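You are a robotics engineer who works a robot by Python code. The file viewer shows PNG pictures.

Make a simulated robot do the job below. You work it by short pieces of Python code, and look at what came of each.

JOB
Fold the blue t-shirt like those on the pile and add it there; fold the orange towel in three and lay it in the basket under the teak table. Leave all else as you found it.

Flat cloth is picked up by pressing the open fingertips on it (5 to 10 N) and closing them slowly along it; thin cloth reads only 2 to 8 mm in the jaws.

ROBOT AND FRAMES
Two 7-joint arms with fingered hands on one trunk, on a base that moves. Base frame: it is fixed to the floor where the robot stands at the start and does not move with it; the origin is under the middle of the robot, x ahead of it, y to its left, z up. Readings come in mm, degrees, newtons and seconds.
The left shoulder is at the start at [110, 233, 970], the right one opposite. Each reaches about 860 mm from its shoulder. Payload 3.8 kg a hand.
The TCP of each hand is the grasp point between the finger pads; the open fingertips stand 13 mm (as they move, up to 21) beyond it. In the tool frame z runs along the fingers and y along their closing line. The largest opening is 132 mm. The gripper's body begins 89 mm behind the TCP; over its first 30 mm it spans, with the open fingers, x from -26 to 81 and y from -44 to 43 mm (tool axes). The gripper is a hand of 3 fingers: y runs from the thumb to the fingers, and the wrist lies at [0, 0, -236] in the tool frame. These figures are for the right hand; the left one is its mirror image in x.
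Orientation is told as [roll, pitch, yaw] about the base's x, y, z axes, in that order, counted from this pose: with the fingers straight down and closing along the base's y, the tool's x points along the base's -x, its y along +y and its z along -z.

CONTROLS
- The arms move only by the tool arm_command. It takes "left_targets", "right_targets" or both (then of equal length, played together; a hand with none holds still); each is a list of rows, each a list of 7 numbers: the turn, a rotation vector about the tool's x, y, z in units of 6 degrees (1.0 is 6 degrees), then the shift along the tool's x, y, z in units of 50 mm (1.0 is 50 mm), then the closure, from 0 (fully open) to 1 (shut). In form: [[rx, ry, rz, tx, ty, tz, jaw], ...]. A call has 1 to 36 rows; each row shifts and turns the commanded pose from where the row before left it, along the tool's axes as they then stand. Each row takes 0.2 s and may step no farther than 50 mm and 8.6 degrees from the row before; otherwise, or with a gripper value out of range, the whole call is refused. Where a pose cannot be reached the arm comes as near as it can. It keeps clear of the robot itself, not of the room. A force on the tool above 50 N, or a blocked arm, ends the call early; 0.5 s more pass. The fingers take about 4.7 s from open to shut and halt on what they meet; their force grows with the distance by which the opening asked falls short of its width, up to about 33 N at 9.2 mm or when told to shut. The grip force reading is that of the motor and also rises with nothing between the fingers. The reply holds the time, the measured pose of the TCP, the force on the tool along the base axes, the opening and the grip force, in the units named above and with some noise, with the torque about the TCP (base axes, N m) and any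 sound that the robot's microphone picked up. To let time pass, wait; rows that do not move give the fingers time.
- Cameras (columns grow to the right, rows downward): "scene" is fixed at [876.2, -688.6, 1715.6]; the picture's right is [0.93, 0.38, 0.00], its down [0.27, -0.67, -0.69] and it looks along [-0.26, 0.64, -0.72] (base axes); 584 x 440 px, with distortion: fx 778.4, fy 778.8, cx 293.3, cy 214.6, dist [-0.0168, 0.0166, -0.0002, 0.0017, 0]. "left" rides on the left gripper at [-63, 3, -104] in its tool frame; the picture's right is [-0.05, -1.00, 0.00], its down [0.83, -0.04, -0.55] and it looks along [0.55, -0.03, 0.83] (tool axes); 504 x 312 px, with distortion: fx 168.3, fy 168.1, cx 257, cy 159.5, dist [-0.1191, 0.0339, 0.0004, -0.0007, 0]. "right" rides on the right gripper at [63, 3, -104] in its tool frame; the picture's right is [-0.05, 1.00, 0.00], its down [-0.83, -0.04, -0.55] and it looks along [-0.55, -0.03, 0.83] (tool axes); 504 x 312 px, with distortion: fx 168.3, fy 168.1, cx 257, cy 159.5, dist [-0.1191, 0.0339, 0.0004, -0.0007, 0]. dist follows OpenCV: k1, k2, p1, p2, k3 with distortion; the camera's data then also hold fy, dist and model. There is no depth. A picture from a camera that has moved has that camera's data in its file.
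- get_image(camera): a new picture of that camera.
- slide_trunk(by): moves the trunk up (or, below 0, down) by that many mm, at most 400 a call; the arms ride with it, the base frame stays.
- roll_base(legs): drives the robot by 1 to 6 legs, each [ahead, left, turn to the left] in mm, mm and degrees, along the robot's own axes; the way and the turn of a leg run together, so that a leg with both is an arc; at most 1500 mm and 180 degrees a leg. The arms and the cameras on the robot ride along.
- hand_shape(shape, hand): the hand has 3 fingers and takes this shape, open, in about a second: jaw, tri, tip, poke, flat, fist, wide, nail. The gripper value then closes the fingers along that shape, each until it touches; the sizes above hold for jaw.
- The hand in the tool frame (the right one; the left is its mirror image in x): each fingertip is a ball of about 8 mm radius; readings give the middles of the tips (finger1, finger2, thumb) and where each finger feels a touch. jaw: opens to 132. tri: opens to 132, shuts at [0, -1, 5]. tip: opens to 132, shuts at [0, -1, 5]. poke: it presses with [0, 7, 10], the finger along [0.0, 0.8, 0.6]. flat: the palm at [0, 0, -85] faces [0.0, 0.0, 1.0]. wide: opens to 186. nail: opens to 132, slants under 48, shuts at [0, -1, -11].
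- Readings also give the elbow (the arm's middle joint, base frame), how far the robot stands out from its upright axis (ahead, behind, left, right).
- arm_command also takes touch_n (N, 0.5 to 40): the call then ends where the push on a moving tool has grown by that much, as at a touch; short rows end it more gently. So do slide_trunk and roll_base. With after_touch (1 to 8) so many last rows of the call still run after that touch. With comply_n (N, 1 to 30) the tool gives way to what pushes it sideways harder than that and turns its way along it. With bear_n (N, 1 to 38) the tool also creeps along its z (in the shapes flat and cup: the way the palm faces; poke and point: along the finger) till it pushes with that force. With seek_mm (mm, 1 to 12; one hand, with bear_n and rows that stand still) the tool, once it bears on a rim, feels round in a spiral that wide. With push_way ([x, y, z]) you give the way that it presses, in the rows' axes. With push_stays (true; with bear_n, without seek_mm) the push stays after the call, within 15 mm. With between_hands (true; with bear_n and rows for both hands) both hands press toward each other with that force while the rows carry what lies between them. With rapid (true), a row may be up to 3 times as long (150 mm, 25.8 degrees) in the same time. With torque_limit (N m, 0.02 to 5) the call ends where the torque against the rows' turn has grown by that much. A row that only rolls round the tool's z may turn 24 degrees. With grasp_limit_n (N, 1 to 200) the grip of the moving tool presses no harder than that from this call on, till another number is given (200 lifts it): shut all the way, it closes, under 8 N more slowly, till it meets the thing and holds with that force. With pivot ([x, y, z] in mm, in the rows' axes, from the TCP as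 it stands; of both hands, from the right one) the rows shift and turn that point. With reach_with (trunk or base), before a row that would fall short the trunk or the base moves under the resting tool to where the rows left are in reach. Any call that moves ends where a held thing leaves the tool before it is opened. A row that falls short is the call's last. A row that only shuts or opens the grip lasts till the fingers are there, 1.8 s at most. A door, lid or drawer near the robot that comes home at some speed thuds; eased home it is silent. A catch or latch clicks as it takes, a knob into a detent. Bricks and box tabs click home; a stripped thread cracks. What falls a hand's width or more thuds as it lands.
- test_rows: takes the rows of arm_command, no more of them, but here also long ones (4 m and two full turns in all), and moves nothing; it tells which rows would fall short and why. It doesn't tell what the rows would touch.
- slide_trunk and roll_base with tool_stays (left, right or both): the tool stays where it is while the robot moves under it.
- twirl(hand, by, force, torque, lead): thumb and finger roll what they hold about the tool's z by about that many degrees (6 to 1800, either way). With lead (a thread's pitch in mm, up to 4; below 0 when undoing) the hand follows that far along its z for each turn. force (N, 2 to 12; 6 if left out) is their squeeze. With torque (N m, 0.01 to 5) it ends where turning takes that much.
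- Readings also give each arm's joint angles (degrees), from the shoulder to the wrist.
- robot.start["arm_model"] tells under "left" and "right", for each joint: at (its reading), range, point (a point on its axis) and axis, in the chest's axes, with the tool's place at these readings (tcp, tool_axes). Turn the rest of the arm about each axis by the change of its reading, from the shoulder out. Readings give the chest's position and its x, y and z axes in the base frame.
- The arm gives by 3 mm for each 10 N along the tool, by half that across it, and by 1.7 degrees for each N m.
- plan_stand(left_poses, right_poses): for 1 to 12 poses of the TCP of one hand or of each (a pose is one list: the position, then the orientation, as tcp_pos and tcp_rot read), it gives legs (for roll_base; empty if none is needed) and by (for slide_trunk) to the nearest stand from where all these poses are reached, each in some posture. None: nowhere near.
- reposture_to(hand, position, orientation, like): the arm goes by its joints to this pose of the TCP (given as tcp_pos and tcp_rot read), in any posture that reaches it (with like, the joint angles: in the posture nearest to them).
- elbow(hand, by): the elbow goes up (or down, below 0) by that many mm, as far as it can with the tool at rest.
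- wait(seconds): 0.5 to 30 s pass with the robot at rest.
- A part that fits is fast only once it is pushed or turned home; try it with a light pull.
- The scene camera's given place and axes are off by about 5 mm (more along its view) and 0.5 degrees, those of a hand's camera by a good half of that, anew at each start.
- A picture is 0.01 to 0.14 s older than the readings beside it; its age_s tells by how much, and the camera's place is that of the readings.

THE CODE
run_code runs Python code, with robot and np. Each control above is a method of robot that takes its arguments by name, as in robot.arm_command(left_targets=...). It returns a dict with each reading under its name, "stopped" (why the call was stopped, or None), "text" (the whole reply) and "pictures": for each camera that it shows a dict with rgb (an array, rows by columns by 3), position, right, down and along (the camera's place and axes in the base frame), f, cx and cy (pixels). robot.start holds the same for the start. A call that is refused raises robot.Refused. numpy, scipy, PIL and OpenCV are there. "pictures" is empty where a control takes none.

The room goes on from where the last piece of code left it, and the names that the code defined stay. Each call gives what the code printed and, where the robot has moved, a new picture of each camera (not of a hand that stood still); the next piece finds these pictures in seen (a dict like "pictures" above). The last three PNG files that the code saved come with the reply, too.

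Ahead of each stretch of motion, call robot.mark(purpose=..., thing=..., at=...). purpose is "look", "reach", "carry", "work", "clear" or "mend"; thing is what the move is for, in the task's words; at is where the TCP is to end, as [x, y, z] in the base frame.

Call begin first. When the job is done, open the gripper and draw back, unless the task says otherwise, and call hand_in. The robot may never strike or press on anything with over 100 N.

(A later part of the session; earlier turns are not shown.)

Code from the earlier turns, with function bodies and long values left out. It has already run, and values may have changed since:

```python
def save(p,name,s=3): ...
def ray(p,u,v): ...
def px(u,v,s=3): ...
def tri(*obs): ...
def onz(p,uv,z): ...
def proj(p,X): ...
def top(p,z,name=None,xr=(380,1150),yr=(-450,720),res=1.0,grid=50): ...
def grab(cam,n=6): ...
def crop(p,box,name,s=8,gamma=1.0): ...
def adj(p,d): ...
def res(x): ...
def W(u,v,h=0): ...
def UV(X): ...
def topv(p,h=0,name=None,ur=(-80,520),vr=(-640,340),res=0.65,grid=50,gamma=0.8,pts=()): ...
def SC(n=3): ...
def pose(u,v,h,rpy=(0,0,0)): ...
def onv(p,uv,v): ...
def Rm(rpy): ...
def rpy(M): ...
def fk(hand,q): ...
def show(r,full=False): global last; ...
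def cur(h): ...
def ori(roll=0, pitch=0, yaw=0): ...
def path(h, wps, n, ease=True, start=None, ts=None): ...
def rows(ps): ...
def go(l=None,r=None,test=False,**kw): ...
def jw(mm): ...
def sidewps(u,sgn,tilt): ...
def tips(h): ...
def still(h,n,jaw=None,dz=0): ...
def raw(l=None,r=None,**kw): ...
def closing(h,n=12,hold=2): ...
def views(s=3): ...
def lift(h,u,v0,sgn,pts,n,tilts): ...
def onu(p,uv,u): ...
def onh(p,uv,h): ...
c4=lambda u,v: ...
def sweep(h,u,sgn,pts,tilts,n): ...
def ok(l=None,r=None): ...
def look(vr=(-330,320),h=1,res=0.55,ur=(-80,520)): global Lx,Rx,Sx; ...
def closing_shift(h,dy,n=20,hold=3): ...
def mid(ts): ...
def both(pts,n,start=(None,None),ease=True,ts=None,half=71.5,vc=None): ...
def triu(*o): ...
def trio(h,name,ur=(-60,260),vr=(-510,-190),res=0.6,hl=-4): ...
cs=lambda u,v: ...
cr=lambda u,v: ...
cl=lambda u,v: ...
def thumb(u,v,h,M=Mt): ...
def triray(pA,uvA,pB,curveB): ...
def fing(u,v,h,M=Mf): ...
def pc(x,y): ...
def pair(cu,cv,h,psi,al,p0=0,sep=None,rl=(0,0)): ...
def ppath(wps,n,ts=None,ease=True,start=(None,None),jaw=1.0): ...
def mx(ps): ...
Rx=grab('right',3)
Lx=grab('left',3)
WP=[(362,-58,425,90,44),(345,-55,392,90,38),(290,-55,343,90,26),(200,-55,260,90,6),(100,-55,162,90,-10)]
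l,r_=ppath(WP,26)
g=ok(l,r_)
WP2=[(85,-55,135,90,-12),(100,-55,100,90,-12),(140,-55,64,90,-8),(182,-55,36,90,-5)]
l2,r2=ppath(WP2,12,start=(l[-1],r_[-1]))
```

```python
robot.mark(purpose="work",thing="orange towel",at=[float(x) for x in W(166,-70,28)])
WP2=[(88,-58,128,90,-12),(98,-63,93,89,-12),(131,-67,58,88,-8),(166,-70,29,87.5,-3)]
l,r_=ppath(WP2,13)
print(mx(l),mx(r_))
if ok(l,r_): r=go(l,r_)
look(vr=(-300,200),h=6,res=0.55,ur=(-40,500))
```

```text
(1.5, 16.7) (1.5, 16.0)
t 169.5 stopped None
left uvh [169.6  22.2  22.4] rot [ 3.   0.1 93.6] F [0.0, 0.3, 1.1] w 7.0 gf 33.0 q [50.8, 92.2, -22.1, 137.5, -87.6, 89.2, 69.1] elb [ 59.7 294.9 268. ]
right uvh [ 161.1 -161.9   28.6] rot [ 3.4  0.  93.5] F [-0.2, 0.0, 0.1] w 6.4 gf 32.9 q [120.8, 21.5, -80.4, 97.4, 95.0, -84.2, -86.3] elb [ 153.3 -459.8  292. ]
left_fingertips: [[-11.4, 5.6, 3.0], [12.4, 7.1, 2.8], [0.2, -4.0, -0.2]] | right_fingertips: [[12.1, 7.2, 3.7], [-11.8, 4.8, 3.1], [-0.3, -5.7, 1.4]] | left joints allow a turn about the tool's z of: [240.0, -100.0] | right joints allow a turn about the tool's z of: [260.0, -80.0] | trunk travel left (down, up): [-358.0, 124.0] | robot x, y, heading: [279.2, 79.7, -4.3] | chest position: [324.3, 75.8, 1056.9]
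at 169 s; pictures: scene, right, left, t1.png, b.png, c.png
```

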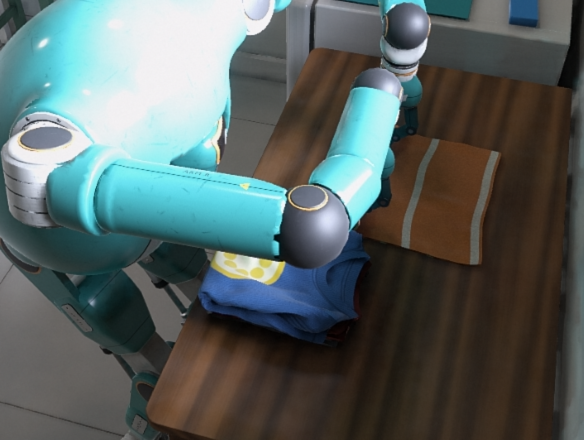

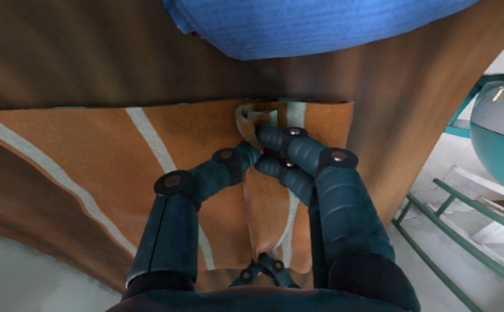

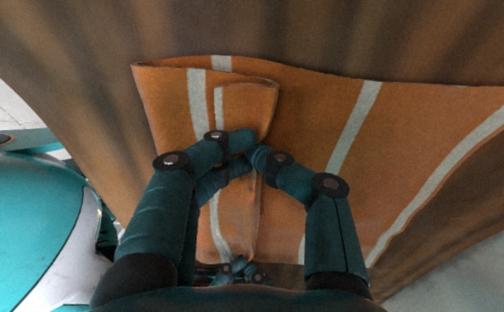

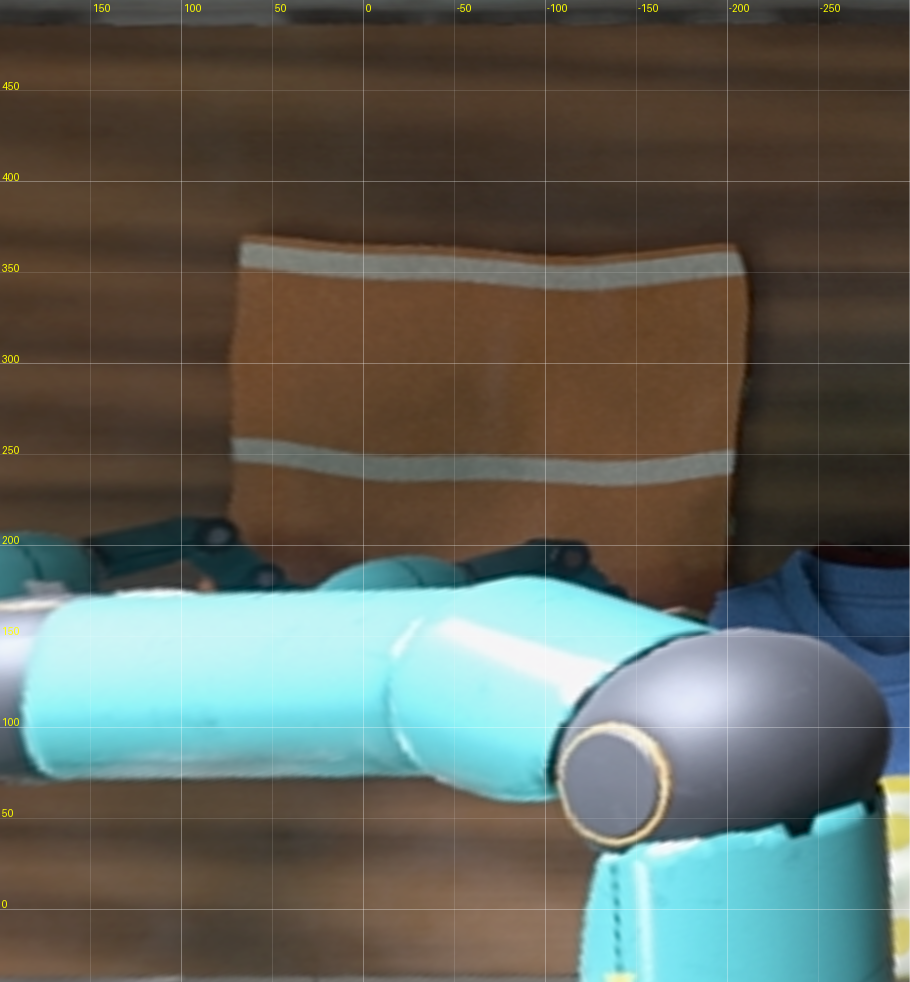

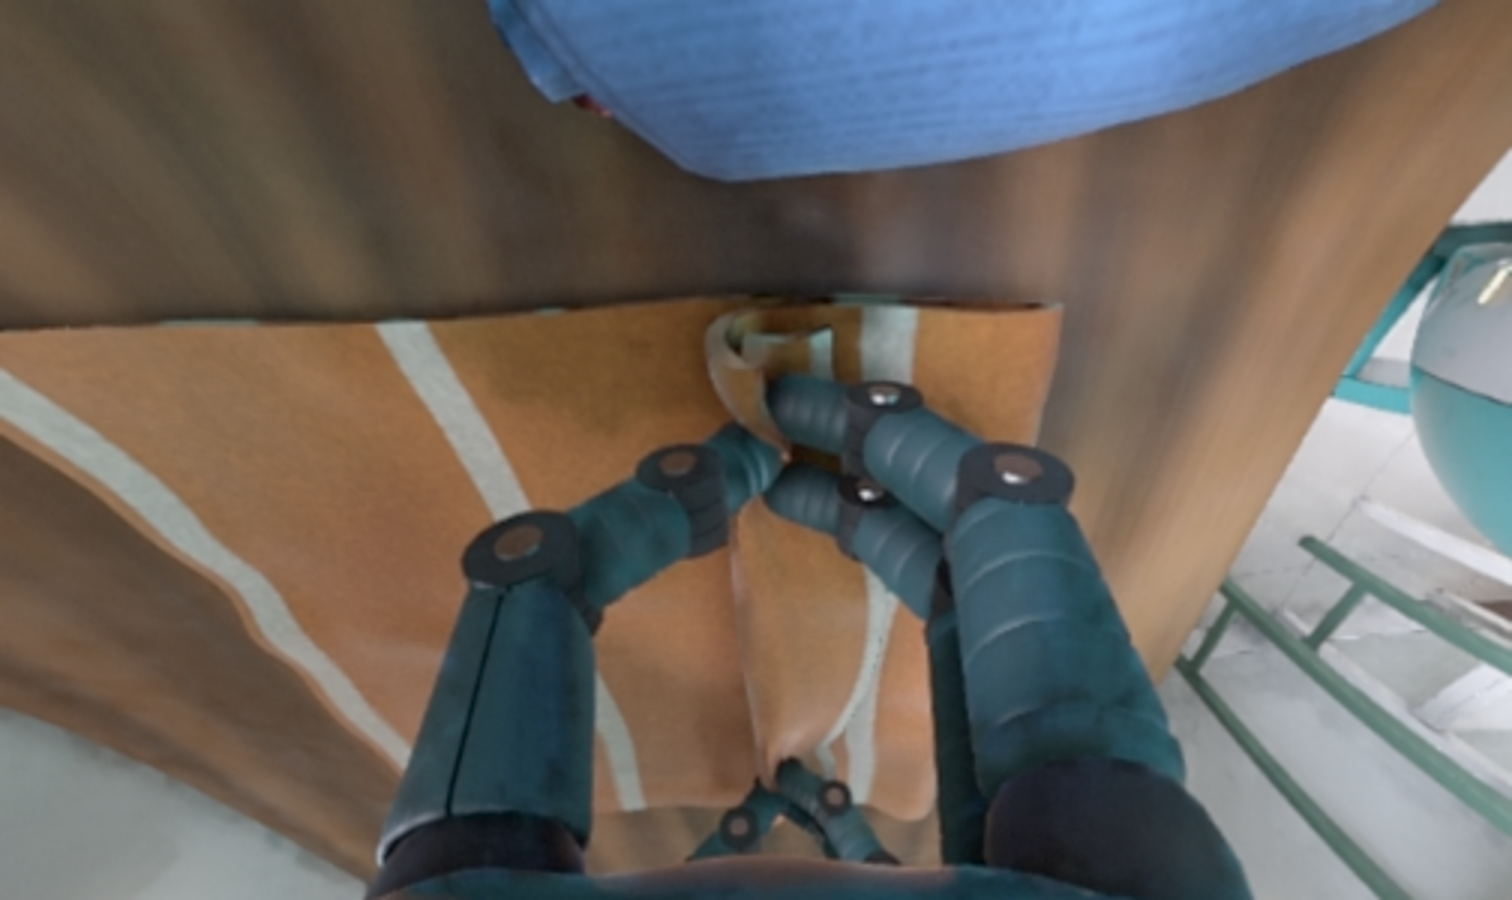

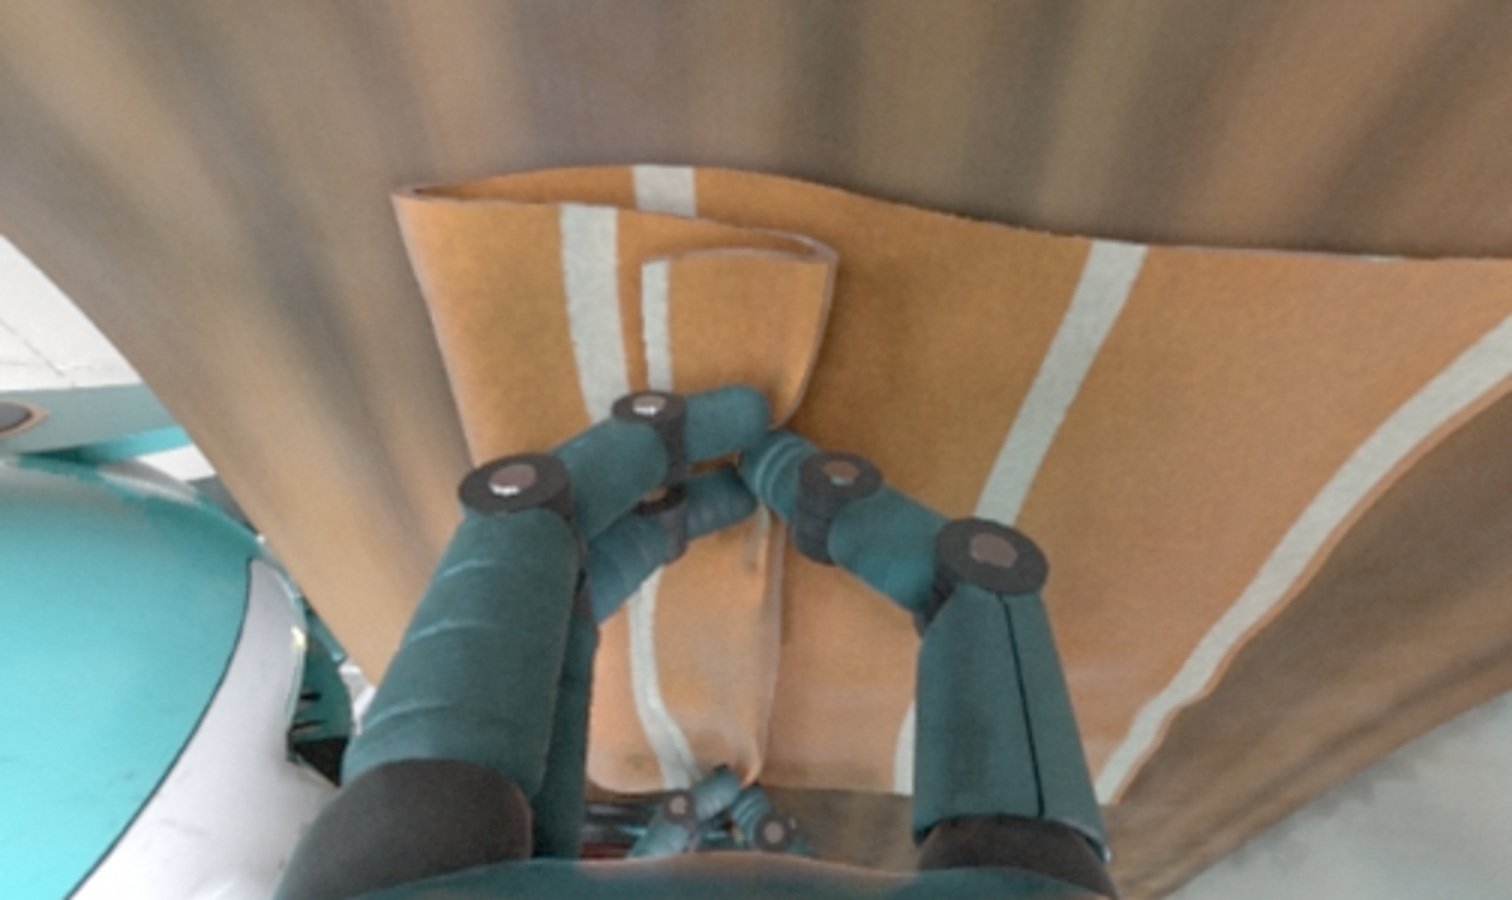

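```python
for nm,q,h_ in (('fold1',(1062,305),8),('stripe2',(888,308),8),('stripe3',(865,297),3),('hem',(706,340),16),('end',(832,327),16),('stripe4',(403,321),3),('hem mid',(742,620),16),('end mid',(868,620),16),('fold1 left',(930,810),8)):
    print('R',nm,np.round(onh(Rx,px(*q),h_)))
for nm,q,h_ in (('fold1',(392,195),2),('stripe2',(588,205),2),('stripe3',(663,166),-3),('hem',(837,255),10),('end',(641,264),10),('stripe4',(1120,241),-3),('hem mid',(778,620),10),('end mid',(630,620),10),('fold1 right',(590,780),2)):
    print('L',nm,np.round(onh(Lx,px(*q),h_)))
```

```text
R fold1 [  81. -186.    8.]
R stripe2 [ 128. -188.    8.]
R stripe3 [ 133. -190.    3.]
R hem [ 173. -188.   16.]
R end [ 144. -187.   16.]
R stripe4 [ 252. -200.    3.]
R hem mid [178. -90.  16.]
R end mid [134. -82.  16.]
R fold1 left [ 88. 116.   8.]
L fold1 [77. 79.  2.]
L stripe2 [126.  75.   2.]
L stripe3 [143.  83.  -3.]
L hem [183.  66.  10.]
L end [139.  63.  10.]
L stripe4 [252.  71.  -3.]
L hem mid [172. -52.  10.]
L end mid [119. -57.  10.]
L fold1 right [  69. -208.    2.]
at 169 s; pictures: none, as the robot has not moved
```

```python
robot.mark(purpose="work",thing="orange towel",at=[float(x) for x in W(120,-66,44)])
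SEP=187.
l,r_=ppath([(152,-69,48,87.5,-3),(120,-66,46,87.5,-3)],7)
if ok(l,r_): r=go(l,r_)
Rx=grab('right',3);Lx=grab('left',3);crop(Rx,(0,0,504,300),'b.png',3,0.7);crop(Lx,(0,0,504,300),'c.png',3,0.6)
```

```text
t 171.5 stopped None
left uvh [123.5  27.6  40.4] rot [ 3.2 -0.1 93.5] F [0.4, 0.1, 0.2] w 7.0 gf 33.1 q [5.8, 115.6, 18.1, 143.7, -78.1, 69.1, 69.2] elb [ 27.5 282.1 384.8]
right uvh [ 115.5 -158.4   45.6] rot [ 3.1  0.2 93.5] F [0.1, 0.3, -0.2] w 6.4 gf 32.6 q [122.5, 21.4, -78.7, 105.8, 95.9, -85.0, -77.3] elb [ 152.5 -455.6  303.1]
left_fingertips: [[-11.4, 5.6, 3.0], [12.4, 7.1, 2.8], [0.2, -4.0, -0.2]] | right_fingertips: [[12.1, 7.2, 3.7], [-11.8, 4.8, 3.1], [-0.3, -5.7, 1.4]] | left joints allow a turn about the tool's z of: [240.0, -100.0] | right joints allow a turn about the tool's z of: [280.0, -90.0] | trunk travel left (down, up): [-358.0, 124.0] | robot x, y, heading: [279.2, 79.7, -4.3] | chest position: [324.3, 76.5, 1056.9]
at 172 s; pictures: scene, right, left, b.png, c.png
```

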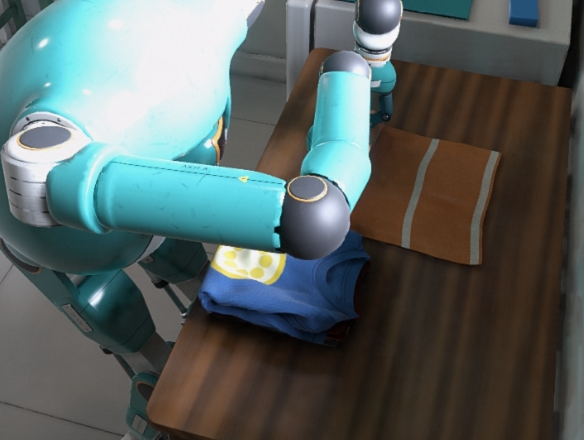

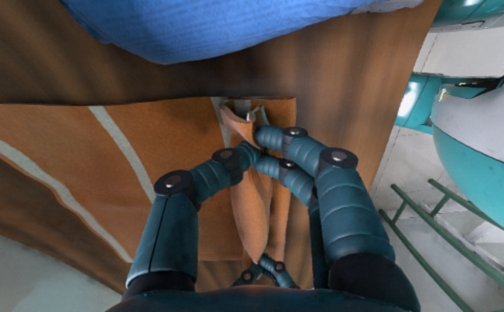

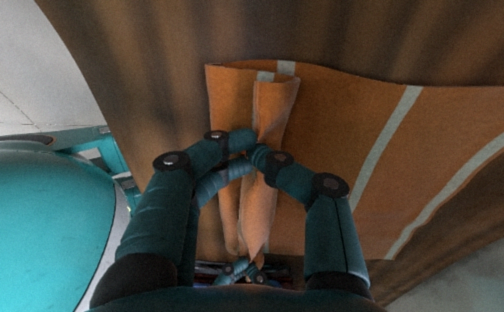

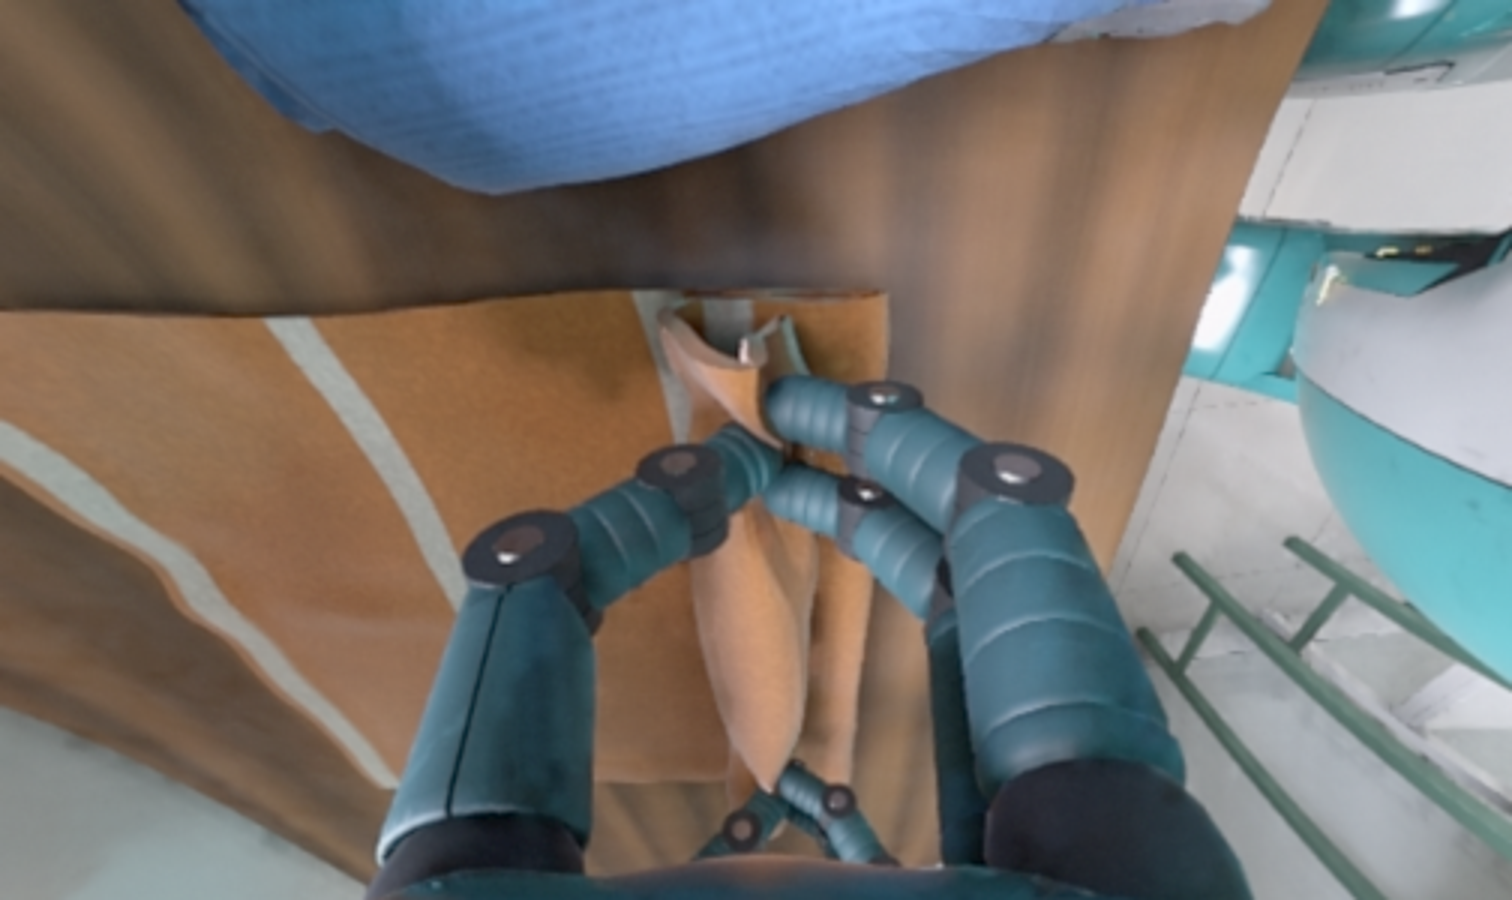

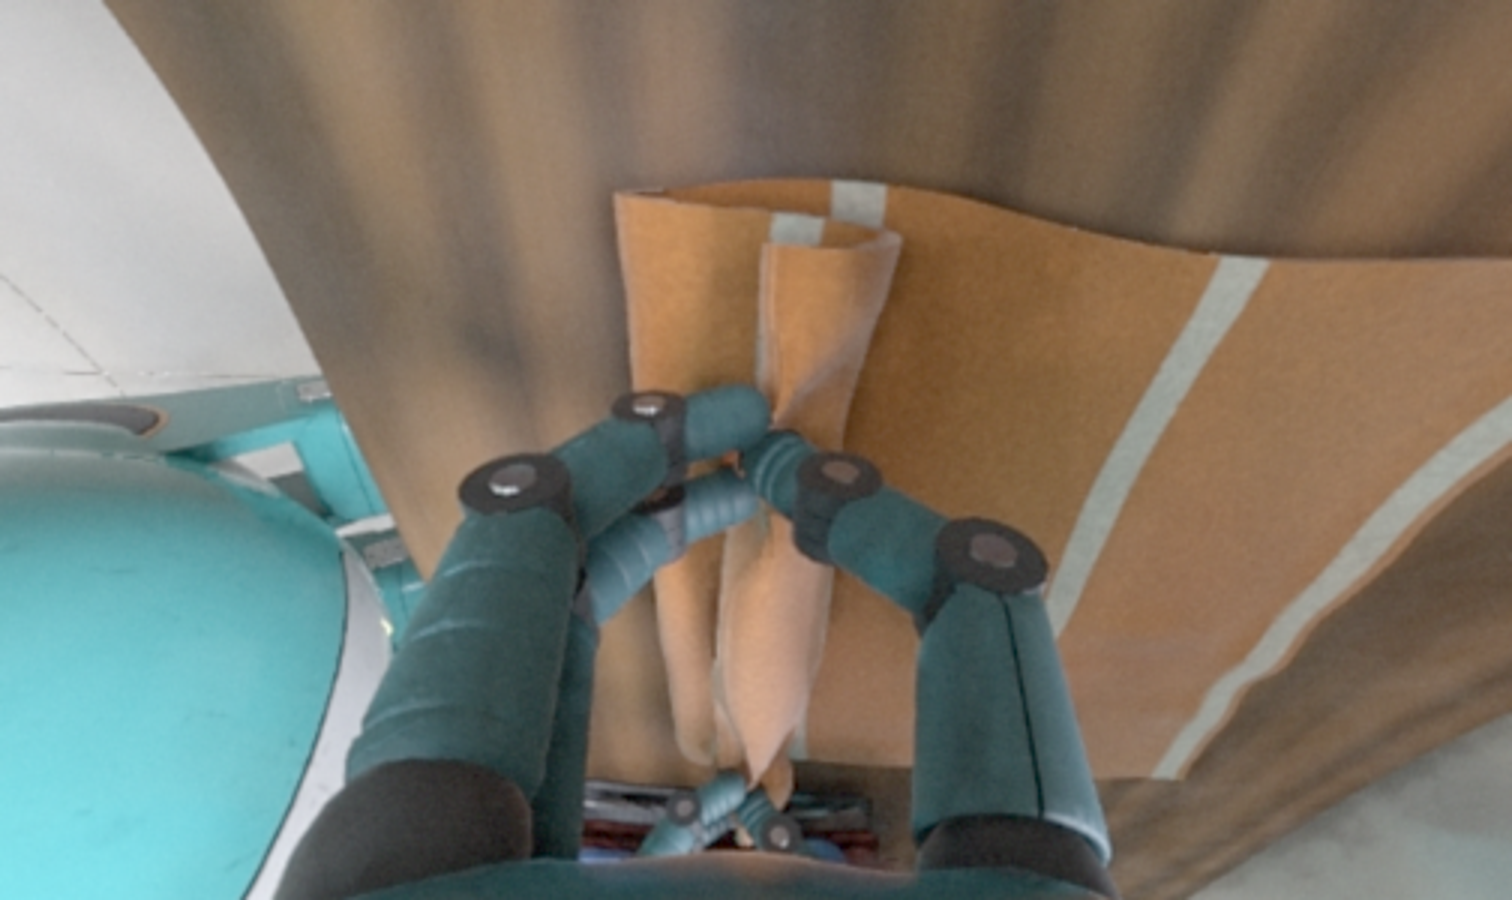

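```python
robot.mark(purpose="mend",thing="orange towel",at=[float(x) for x in W(56,-60,118)])
l,r_=ppath([(112,-65,80,88,-6),(84,-62,116,88,-11),(56,-60,120,88,-14)],9)
g=ok(l,r_);print(g,mx(l))
if g: r=go(l,r_)
Rx=grab('right',3);Lx=grab('left',3);crop(Rx,(0,0,504,300),'b.png',3,0.7);crop(Lx,(0,0,504,300),'c.png',3,0.6)
```

```text
True (1.7, 16.8)
t 173.9 stopped None
left uvh [ 60.4  33.  114.2] rot [13.8 -0.2 94.1] F [-0.1, -0.1, 0.3] w 7.0 gf 32.9 q [-26.0, 106.0, 68.1, 143.8, -58.4, 90.6, 70.0] elb [ -0.5 305.1 356.2]
right uvh [  53.5 -154.5  120.2] rot [13.5 -0.1 93.8] F [0.2, 0.1, -0.2] w 6.4 gf 32.4 q [126.2, 21.7, -69.5, 107.5, 111.9, -89.5, -73.9] elb [ 150.2 -452.5  328. ]
left_fingertips: [[-11.4, 5.6, 3.0], [12.4, 7.1, 2.8], [0.2, -4.0, -0.2]] | right_fingertips: [[12.1, 7.2, 3.7], [-11.8, 4.8, 3.1], [-0.3, -5.7, 1.4]] | left joints allow a turn about the tool's z of: [240.0, -100.0] | right joints allow a turn about the tool's z of: [280.0, -100.0] | trunk travel left (down, up): [-358.0, 124.0] | robot x, y, heading: [279.2, 79.7, -4.3] | chest position: [324.7, 75.8, 1056.2]
at 174 s; pictures: scene, right, left, b.png, c.png
```

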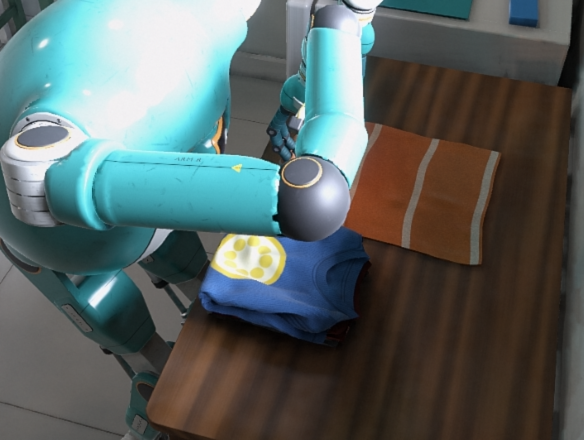

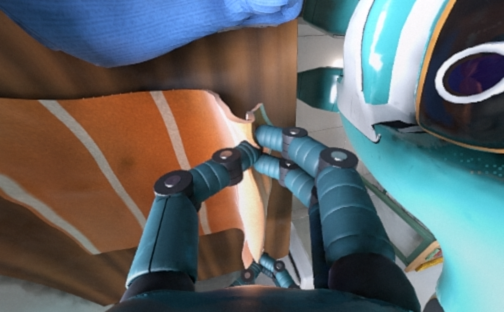

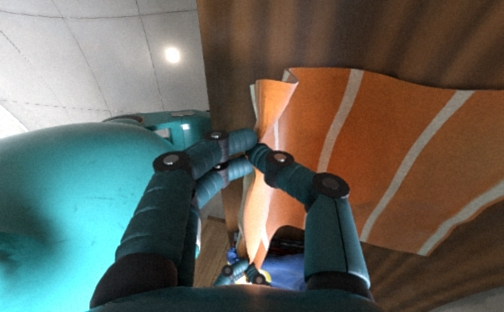

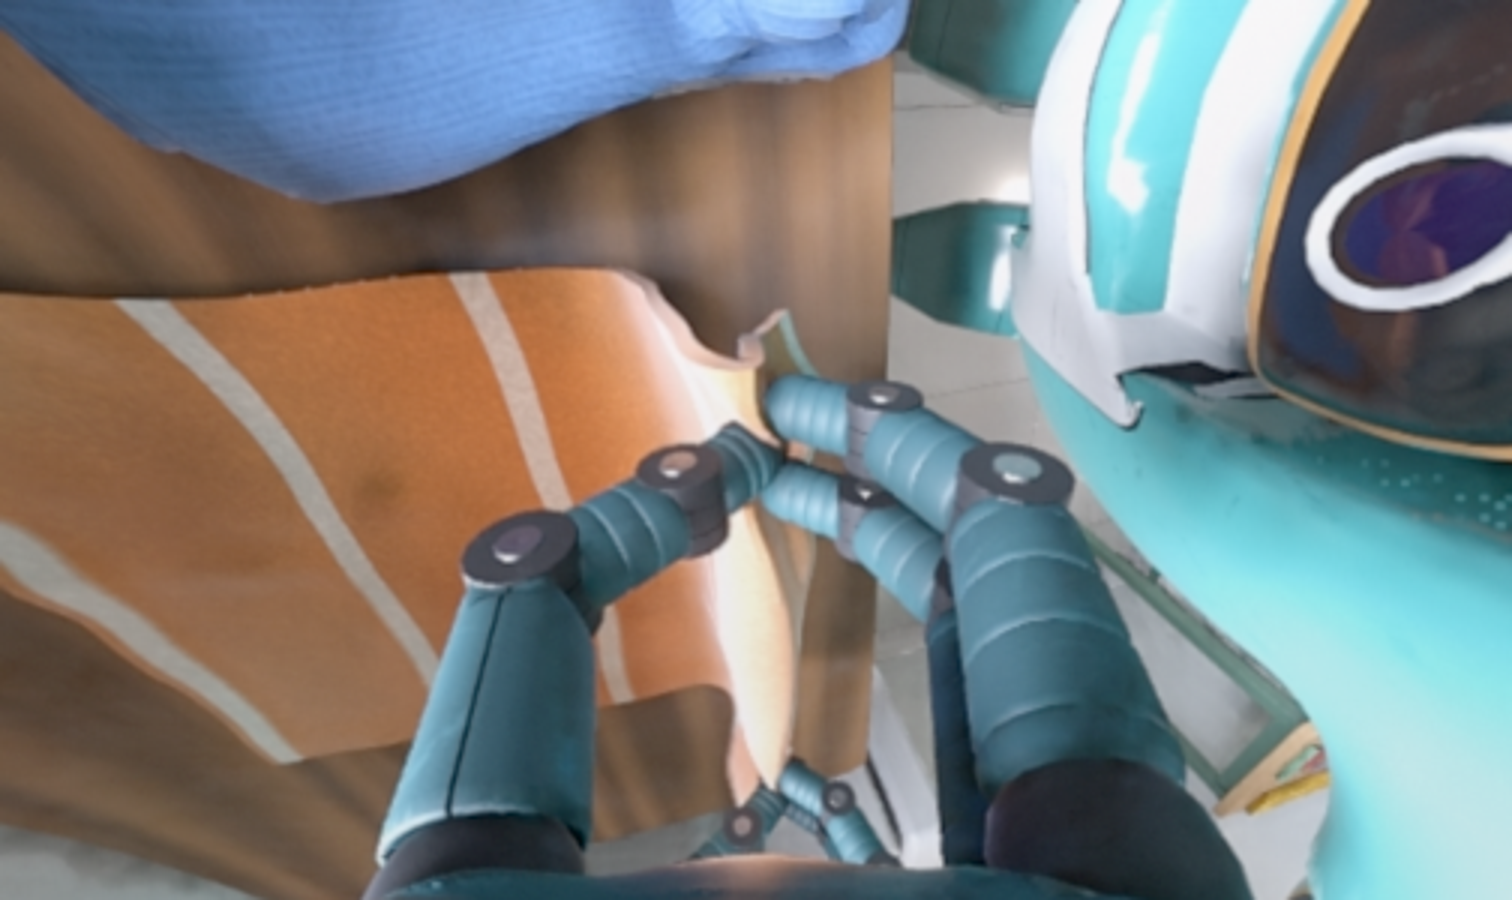

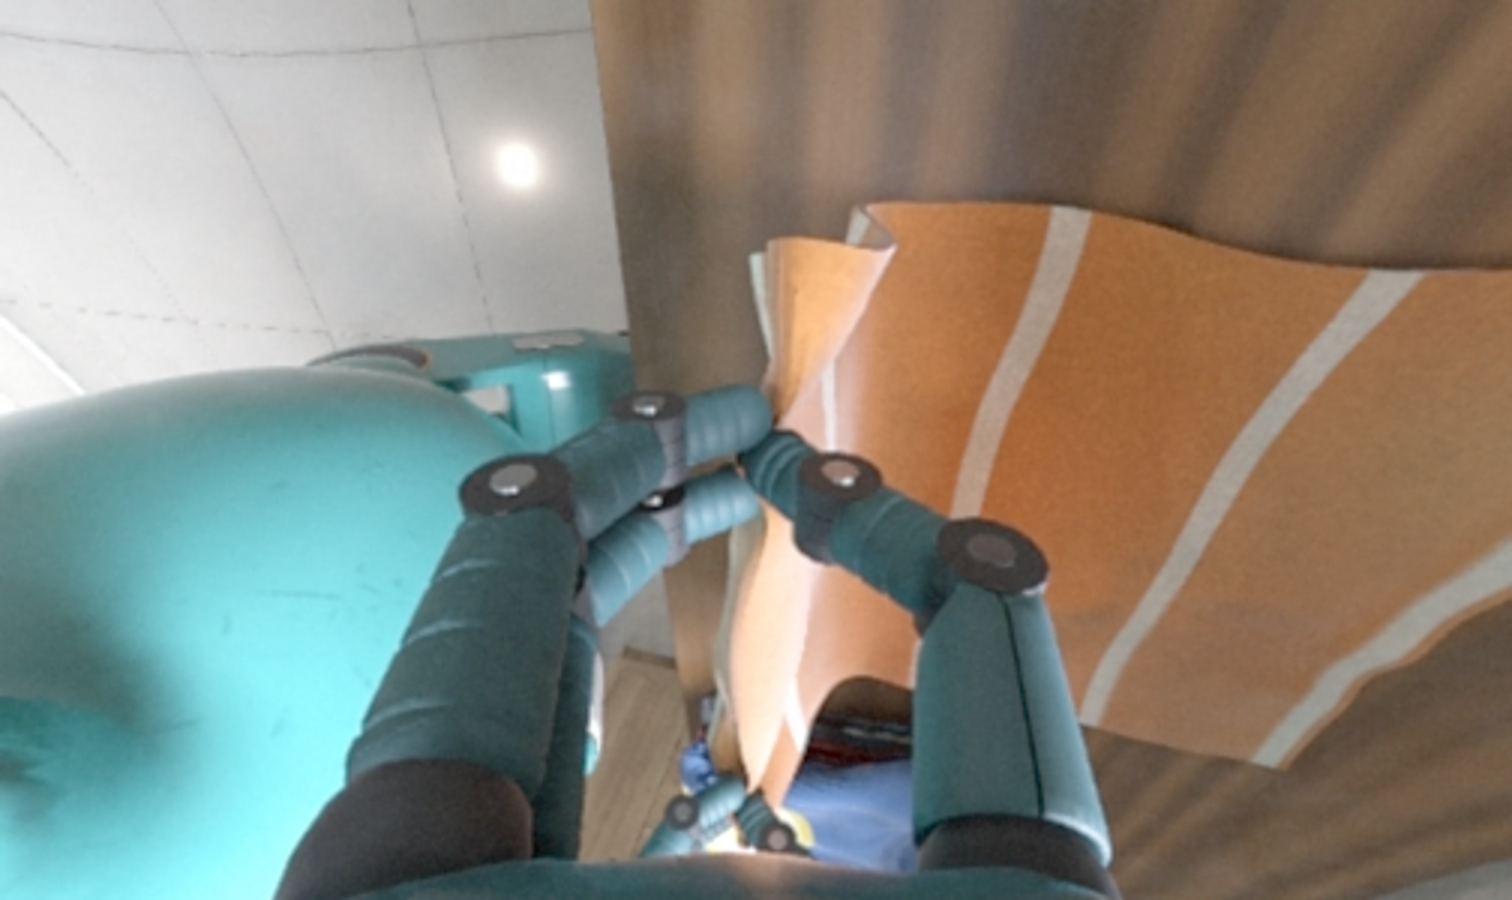

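```python
robot.mark(purpose="work",thing="orange towel",at=[float(x) for x in W(128,-64,28)])
l,r_=ppath([(54,-59,100,88,-14),(72,-60,82,88,-12),(102,-62,56,88,-7),(128,-64,28,88,-3)],11)
g=ok(l,r_);print(g,mx(l))
if g: r=go(l,r_)
Rx=grab('right',3);Lx=grab('left',3);crop(Rx,(0,0,504,300),'b.png',3,0.7);crop(Lx,(0,0,504,300),'c.png',3,0.6)
```

```text
left hand would fall short: row 2 (row 2: joint 4 at its end (1 is at the shoulder); short by 10.0 mm and 0.0 degrees; another posture of the arm reaches the last pose; with reach_with the robot looks for a place from which the rows are in reach)
left fingertips at the last pose, as now bent (base frame): [[596.0, 365.0, 802.0], [597.0, 341.0, 802.0], [607.0, 354.0, 805.0]]
right fingertips at the last pose, as now bent (base frame): [[609.0, 156.0, 807.0], [609.0, 180.0, 808.0], [621.0, 169.0, 809.0]]
False (1.8, 14.3)
at 174 s; pictures: scene, b.png, c.png
```

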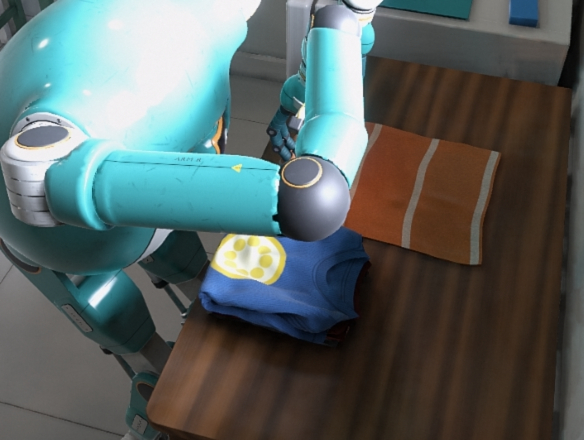

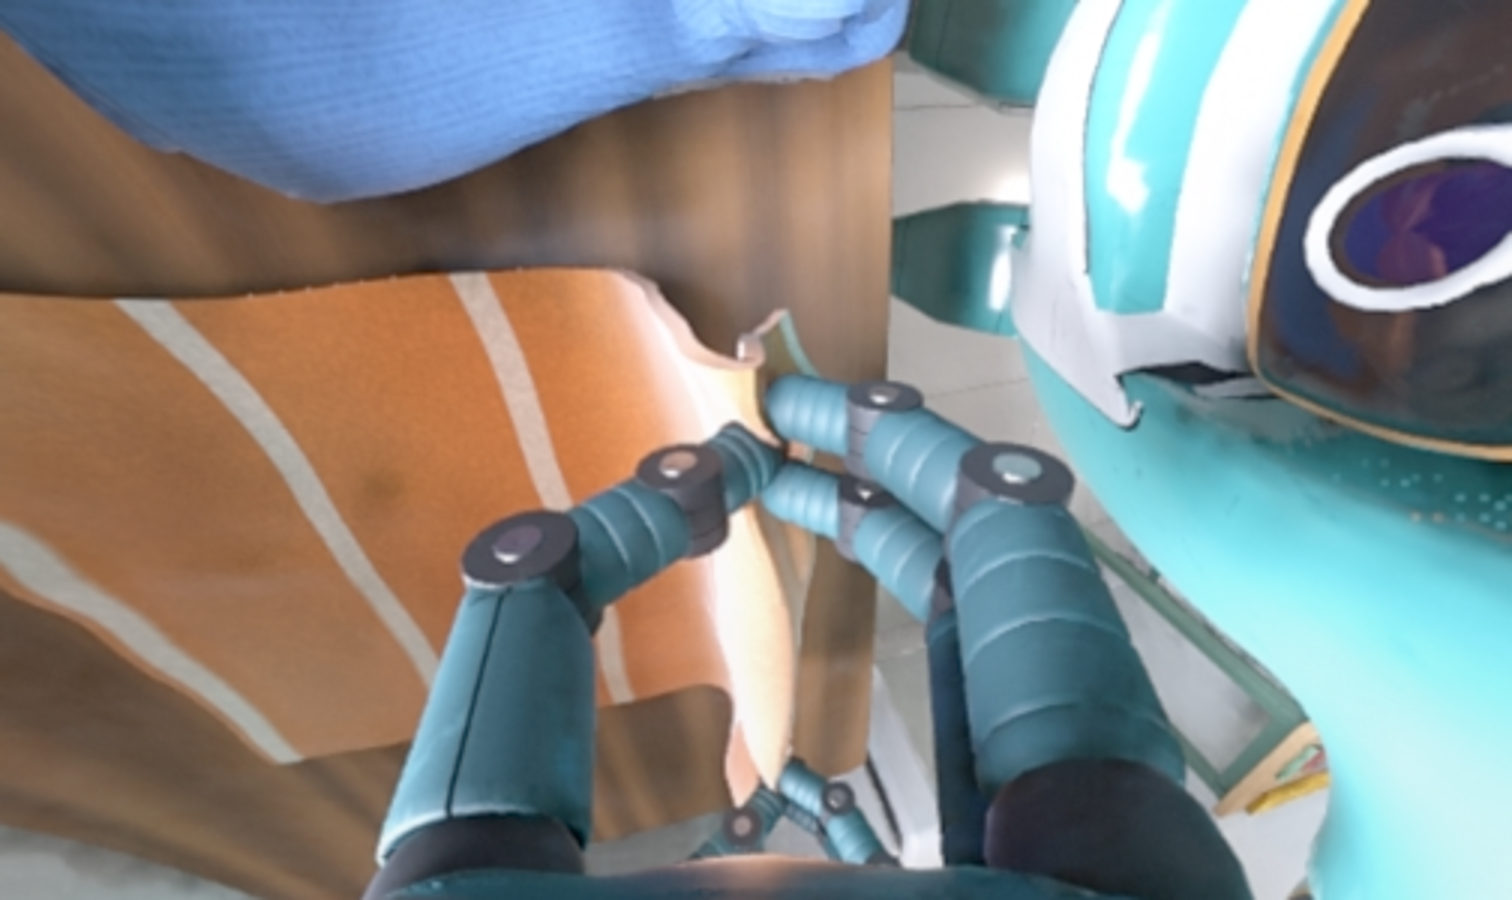

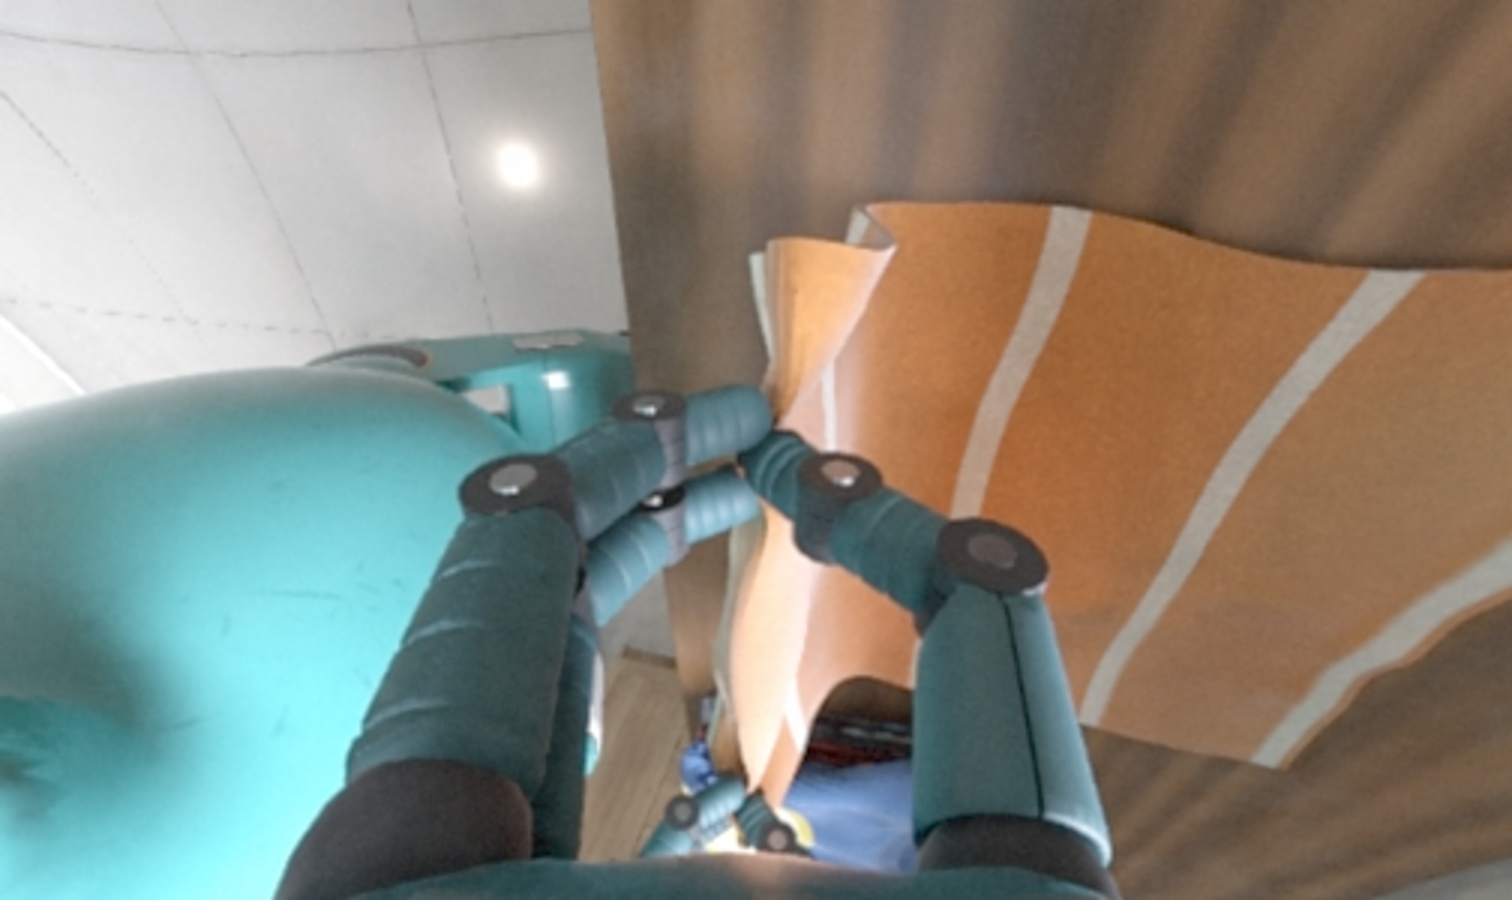

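```python
l,r_=ppath([(54,-59,100,88,-20),(72,-60,82,88,-19),(102,-62,56,88,-13),(128,-64,28,88,-6)],11)
g=ok(l,r_);print(g,mx(l))
if g:
    r=go(l,r_)
    Rx=grab('right',3);Lx=grab('left',3);crop(Rx,(0,0,504,300),'b.png',3,0.7);crop(Lx,(0,0,504,300),'c.png',3,0.6)
```

```text
True (2.9, 14.3)
t 176.7 stopped None
left uvh [130.5  28.6  21.6] rot [ 6.2  0.3 93.5] F [-0.5, -0.2, 1.4] w 7.0 gf 32.9 q [-35.2, 115.7, 53.3, 137.5, -80.6, 69.4, 66.5] elb [ 40.  279.9 370.1]
right uvh [ 123.7 -156.4   27.3] rot [ 6.4  0.1 93.8] F [-0.2, 0.0, 0.5] w 6.4 gf 33.2 q [120.1, 20.5, -79.9, 101.2, 97.0, -84.0, -82.2] elb [ 153.9 -454.6  289. ]
left_fingertips: [[-11.4, 5.6, 3.0], [12.4, 7.1, 2.8], [0.2, -4.0, -0.2]] | right_fingertips: [[12.1, 7.2, 3.7], [-11.8, 4.8, 3.1], [-0.3, -5.5, 1.0]] | left joints allow a turn about the tool's z of: [230.0, -100.0] | right joints allow a turn about the tool's z of: [290.0, -90.0] | trunk travel left (down, up): [-358.0, 124.0] | robot x, y, heading: [279.2, 79.7, -4.3] | chest position: [324.2, 75.8, 1057.9]
at 177 s; pictures: scene, right, left, b.png, c.png
```

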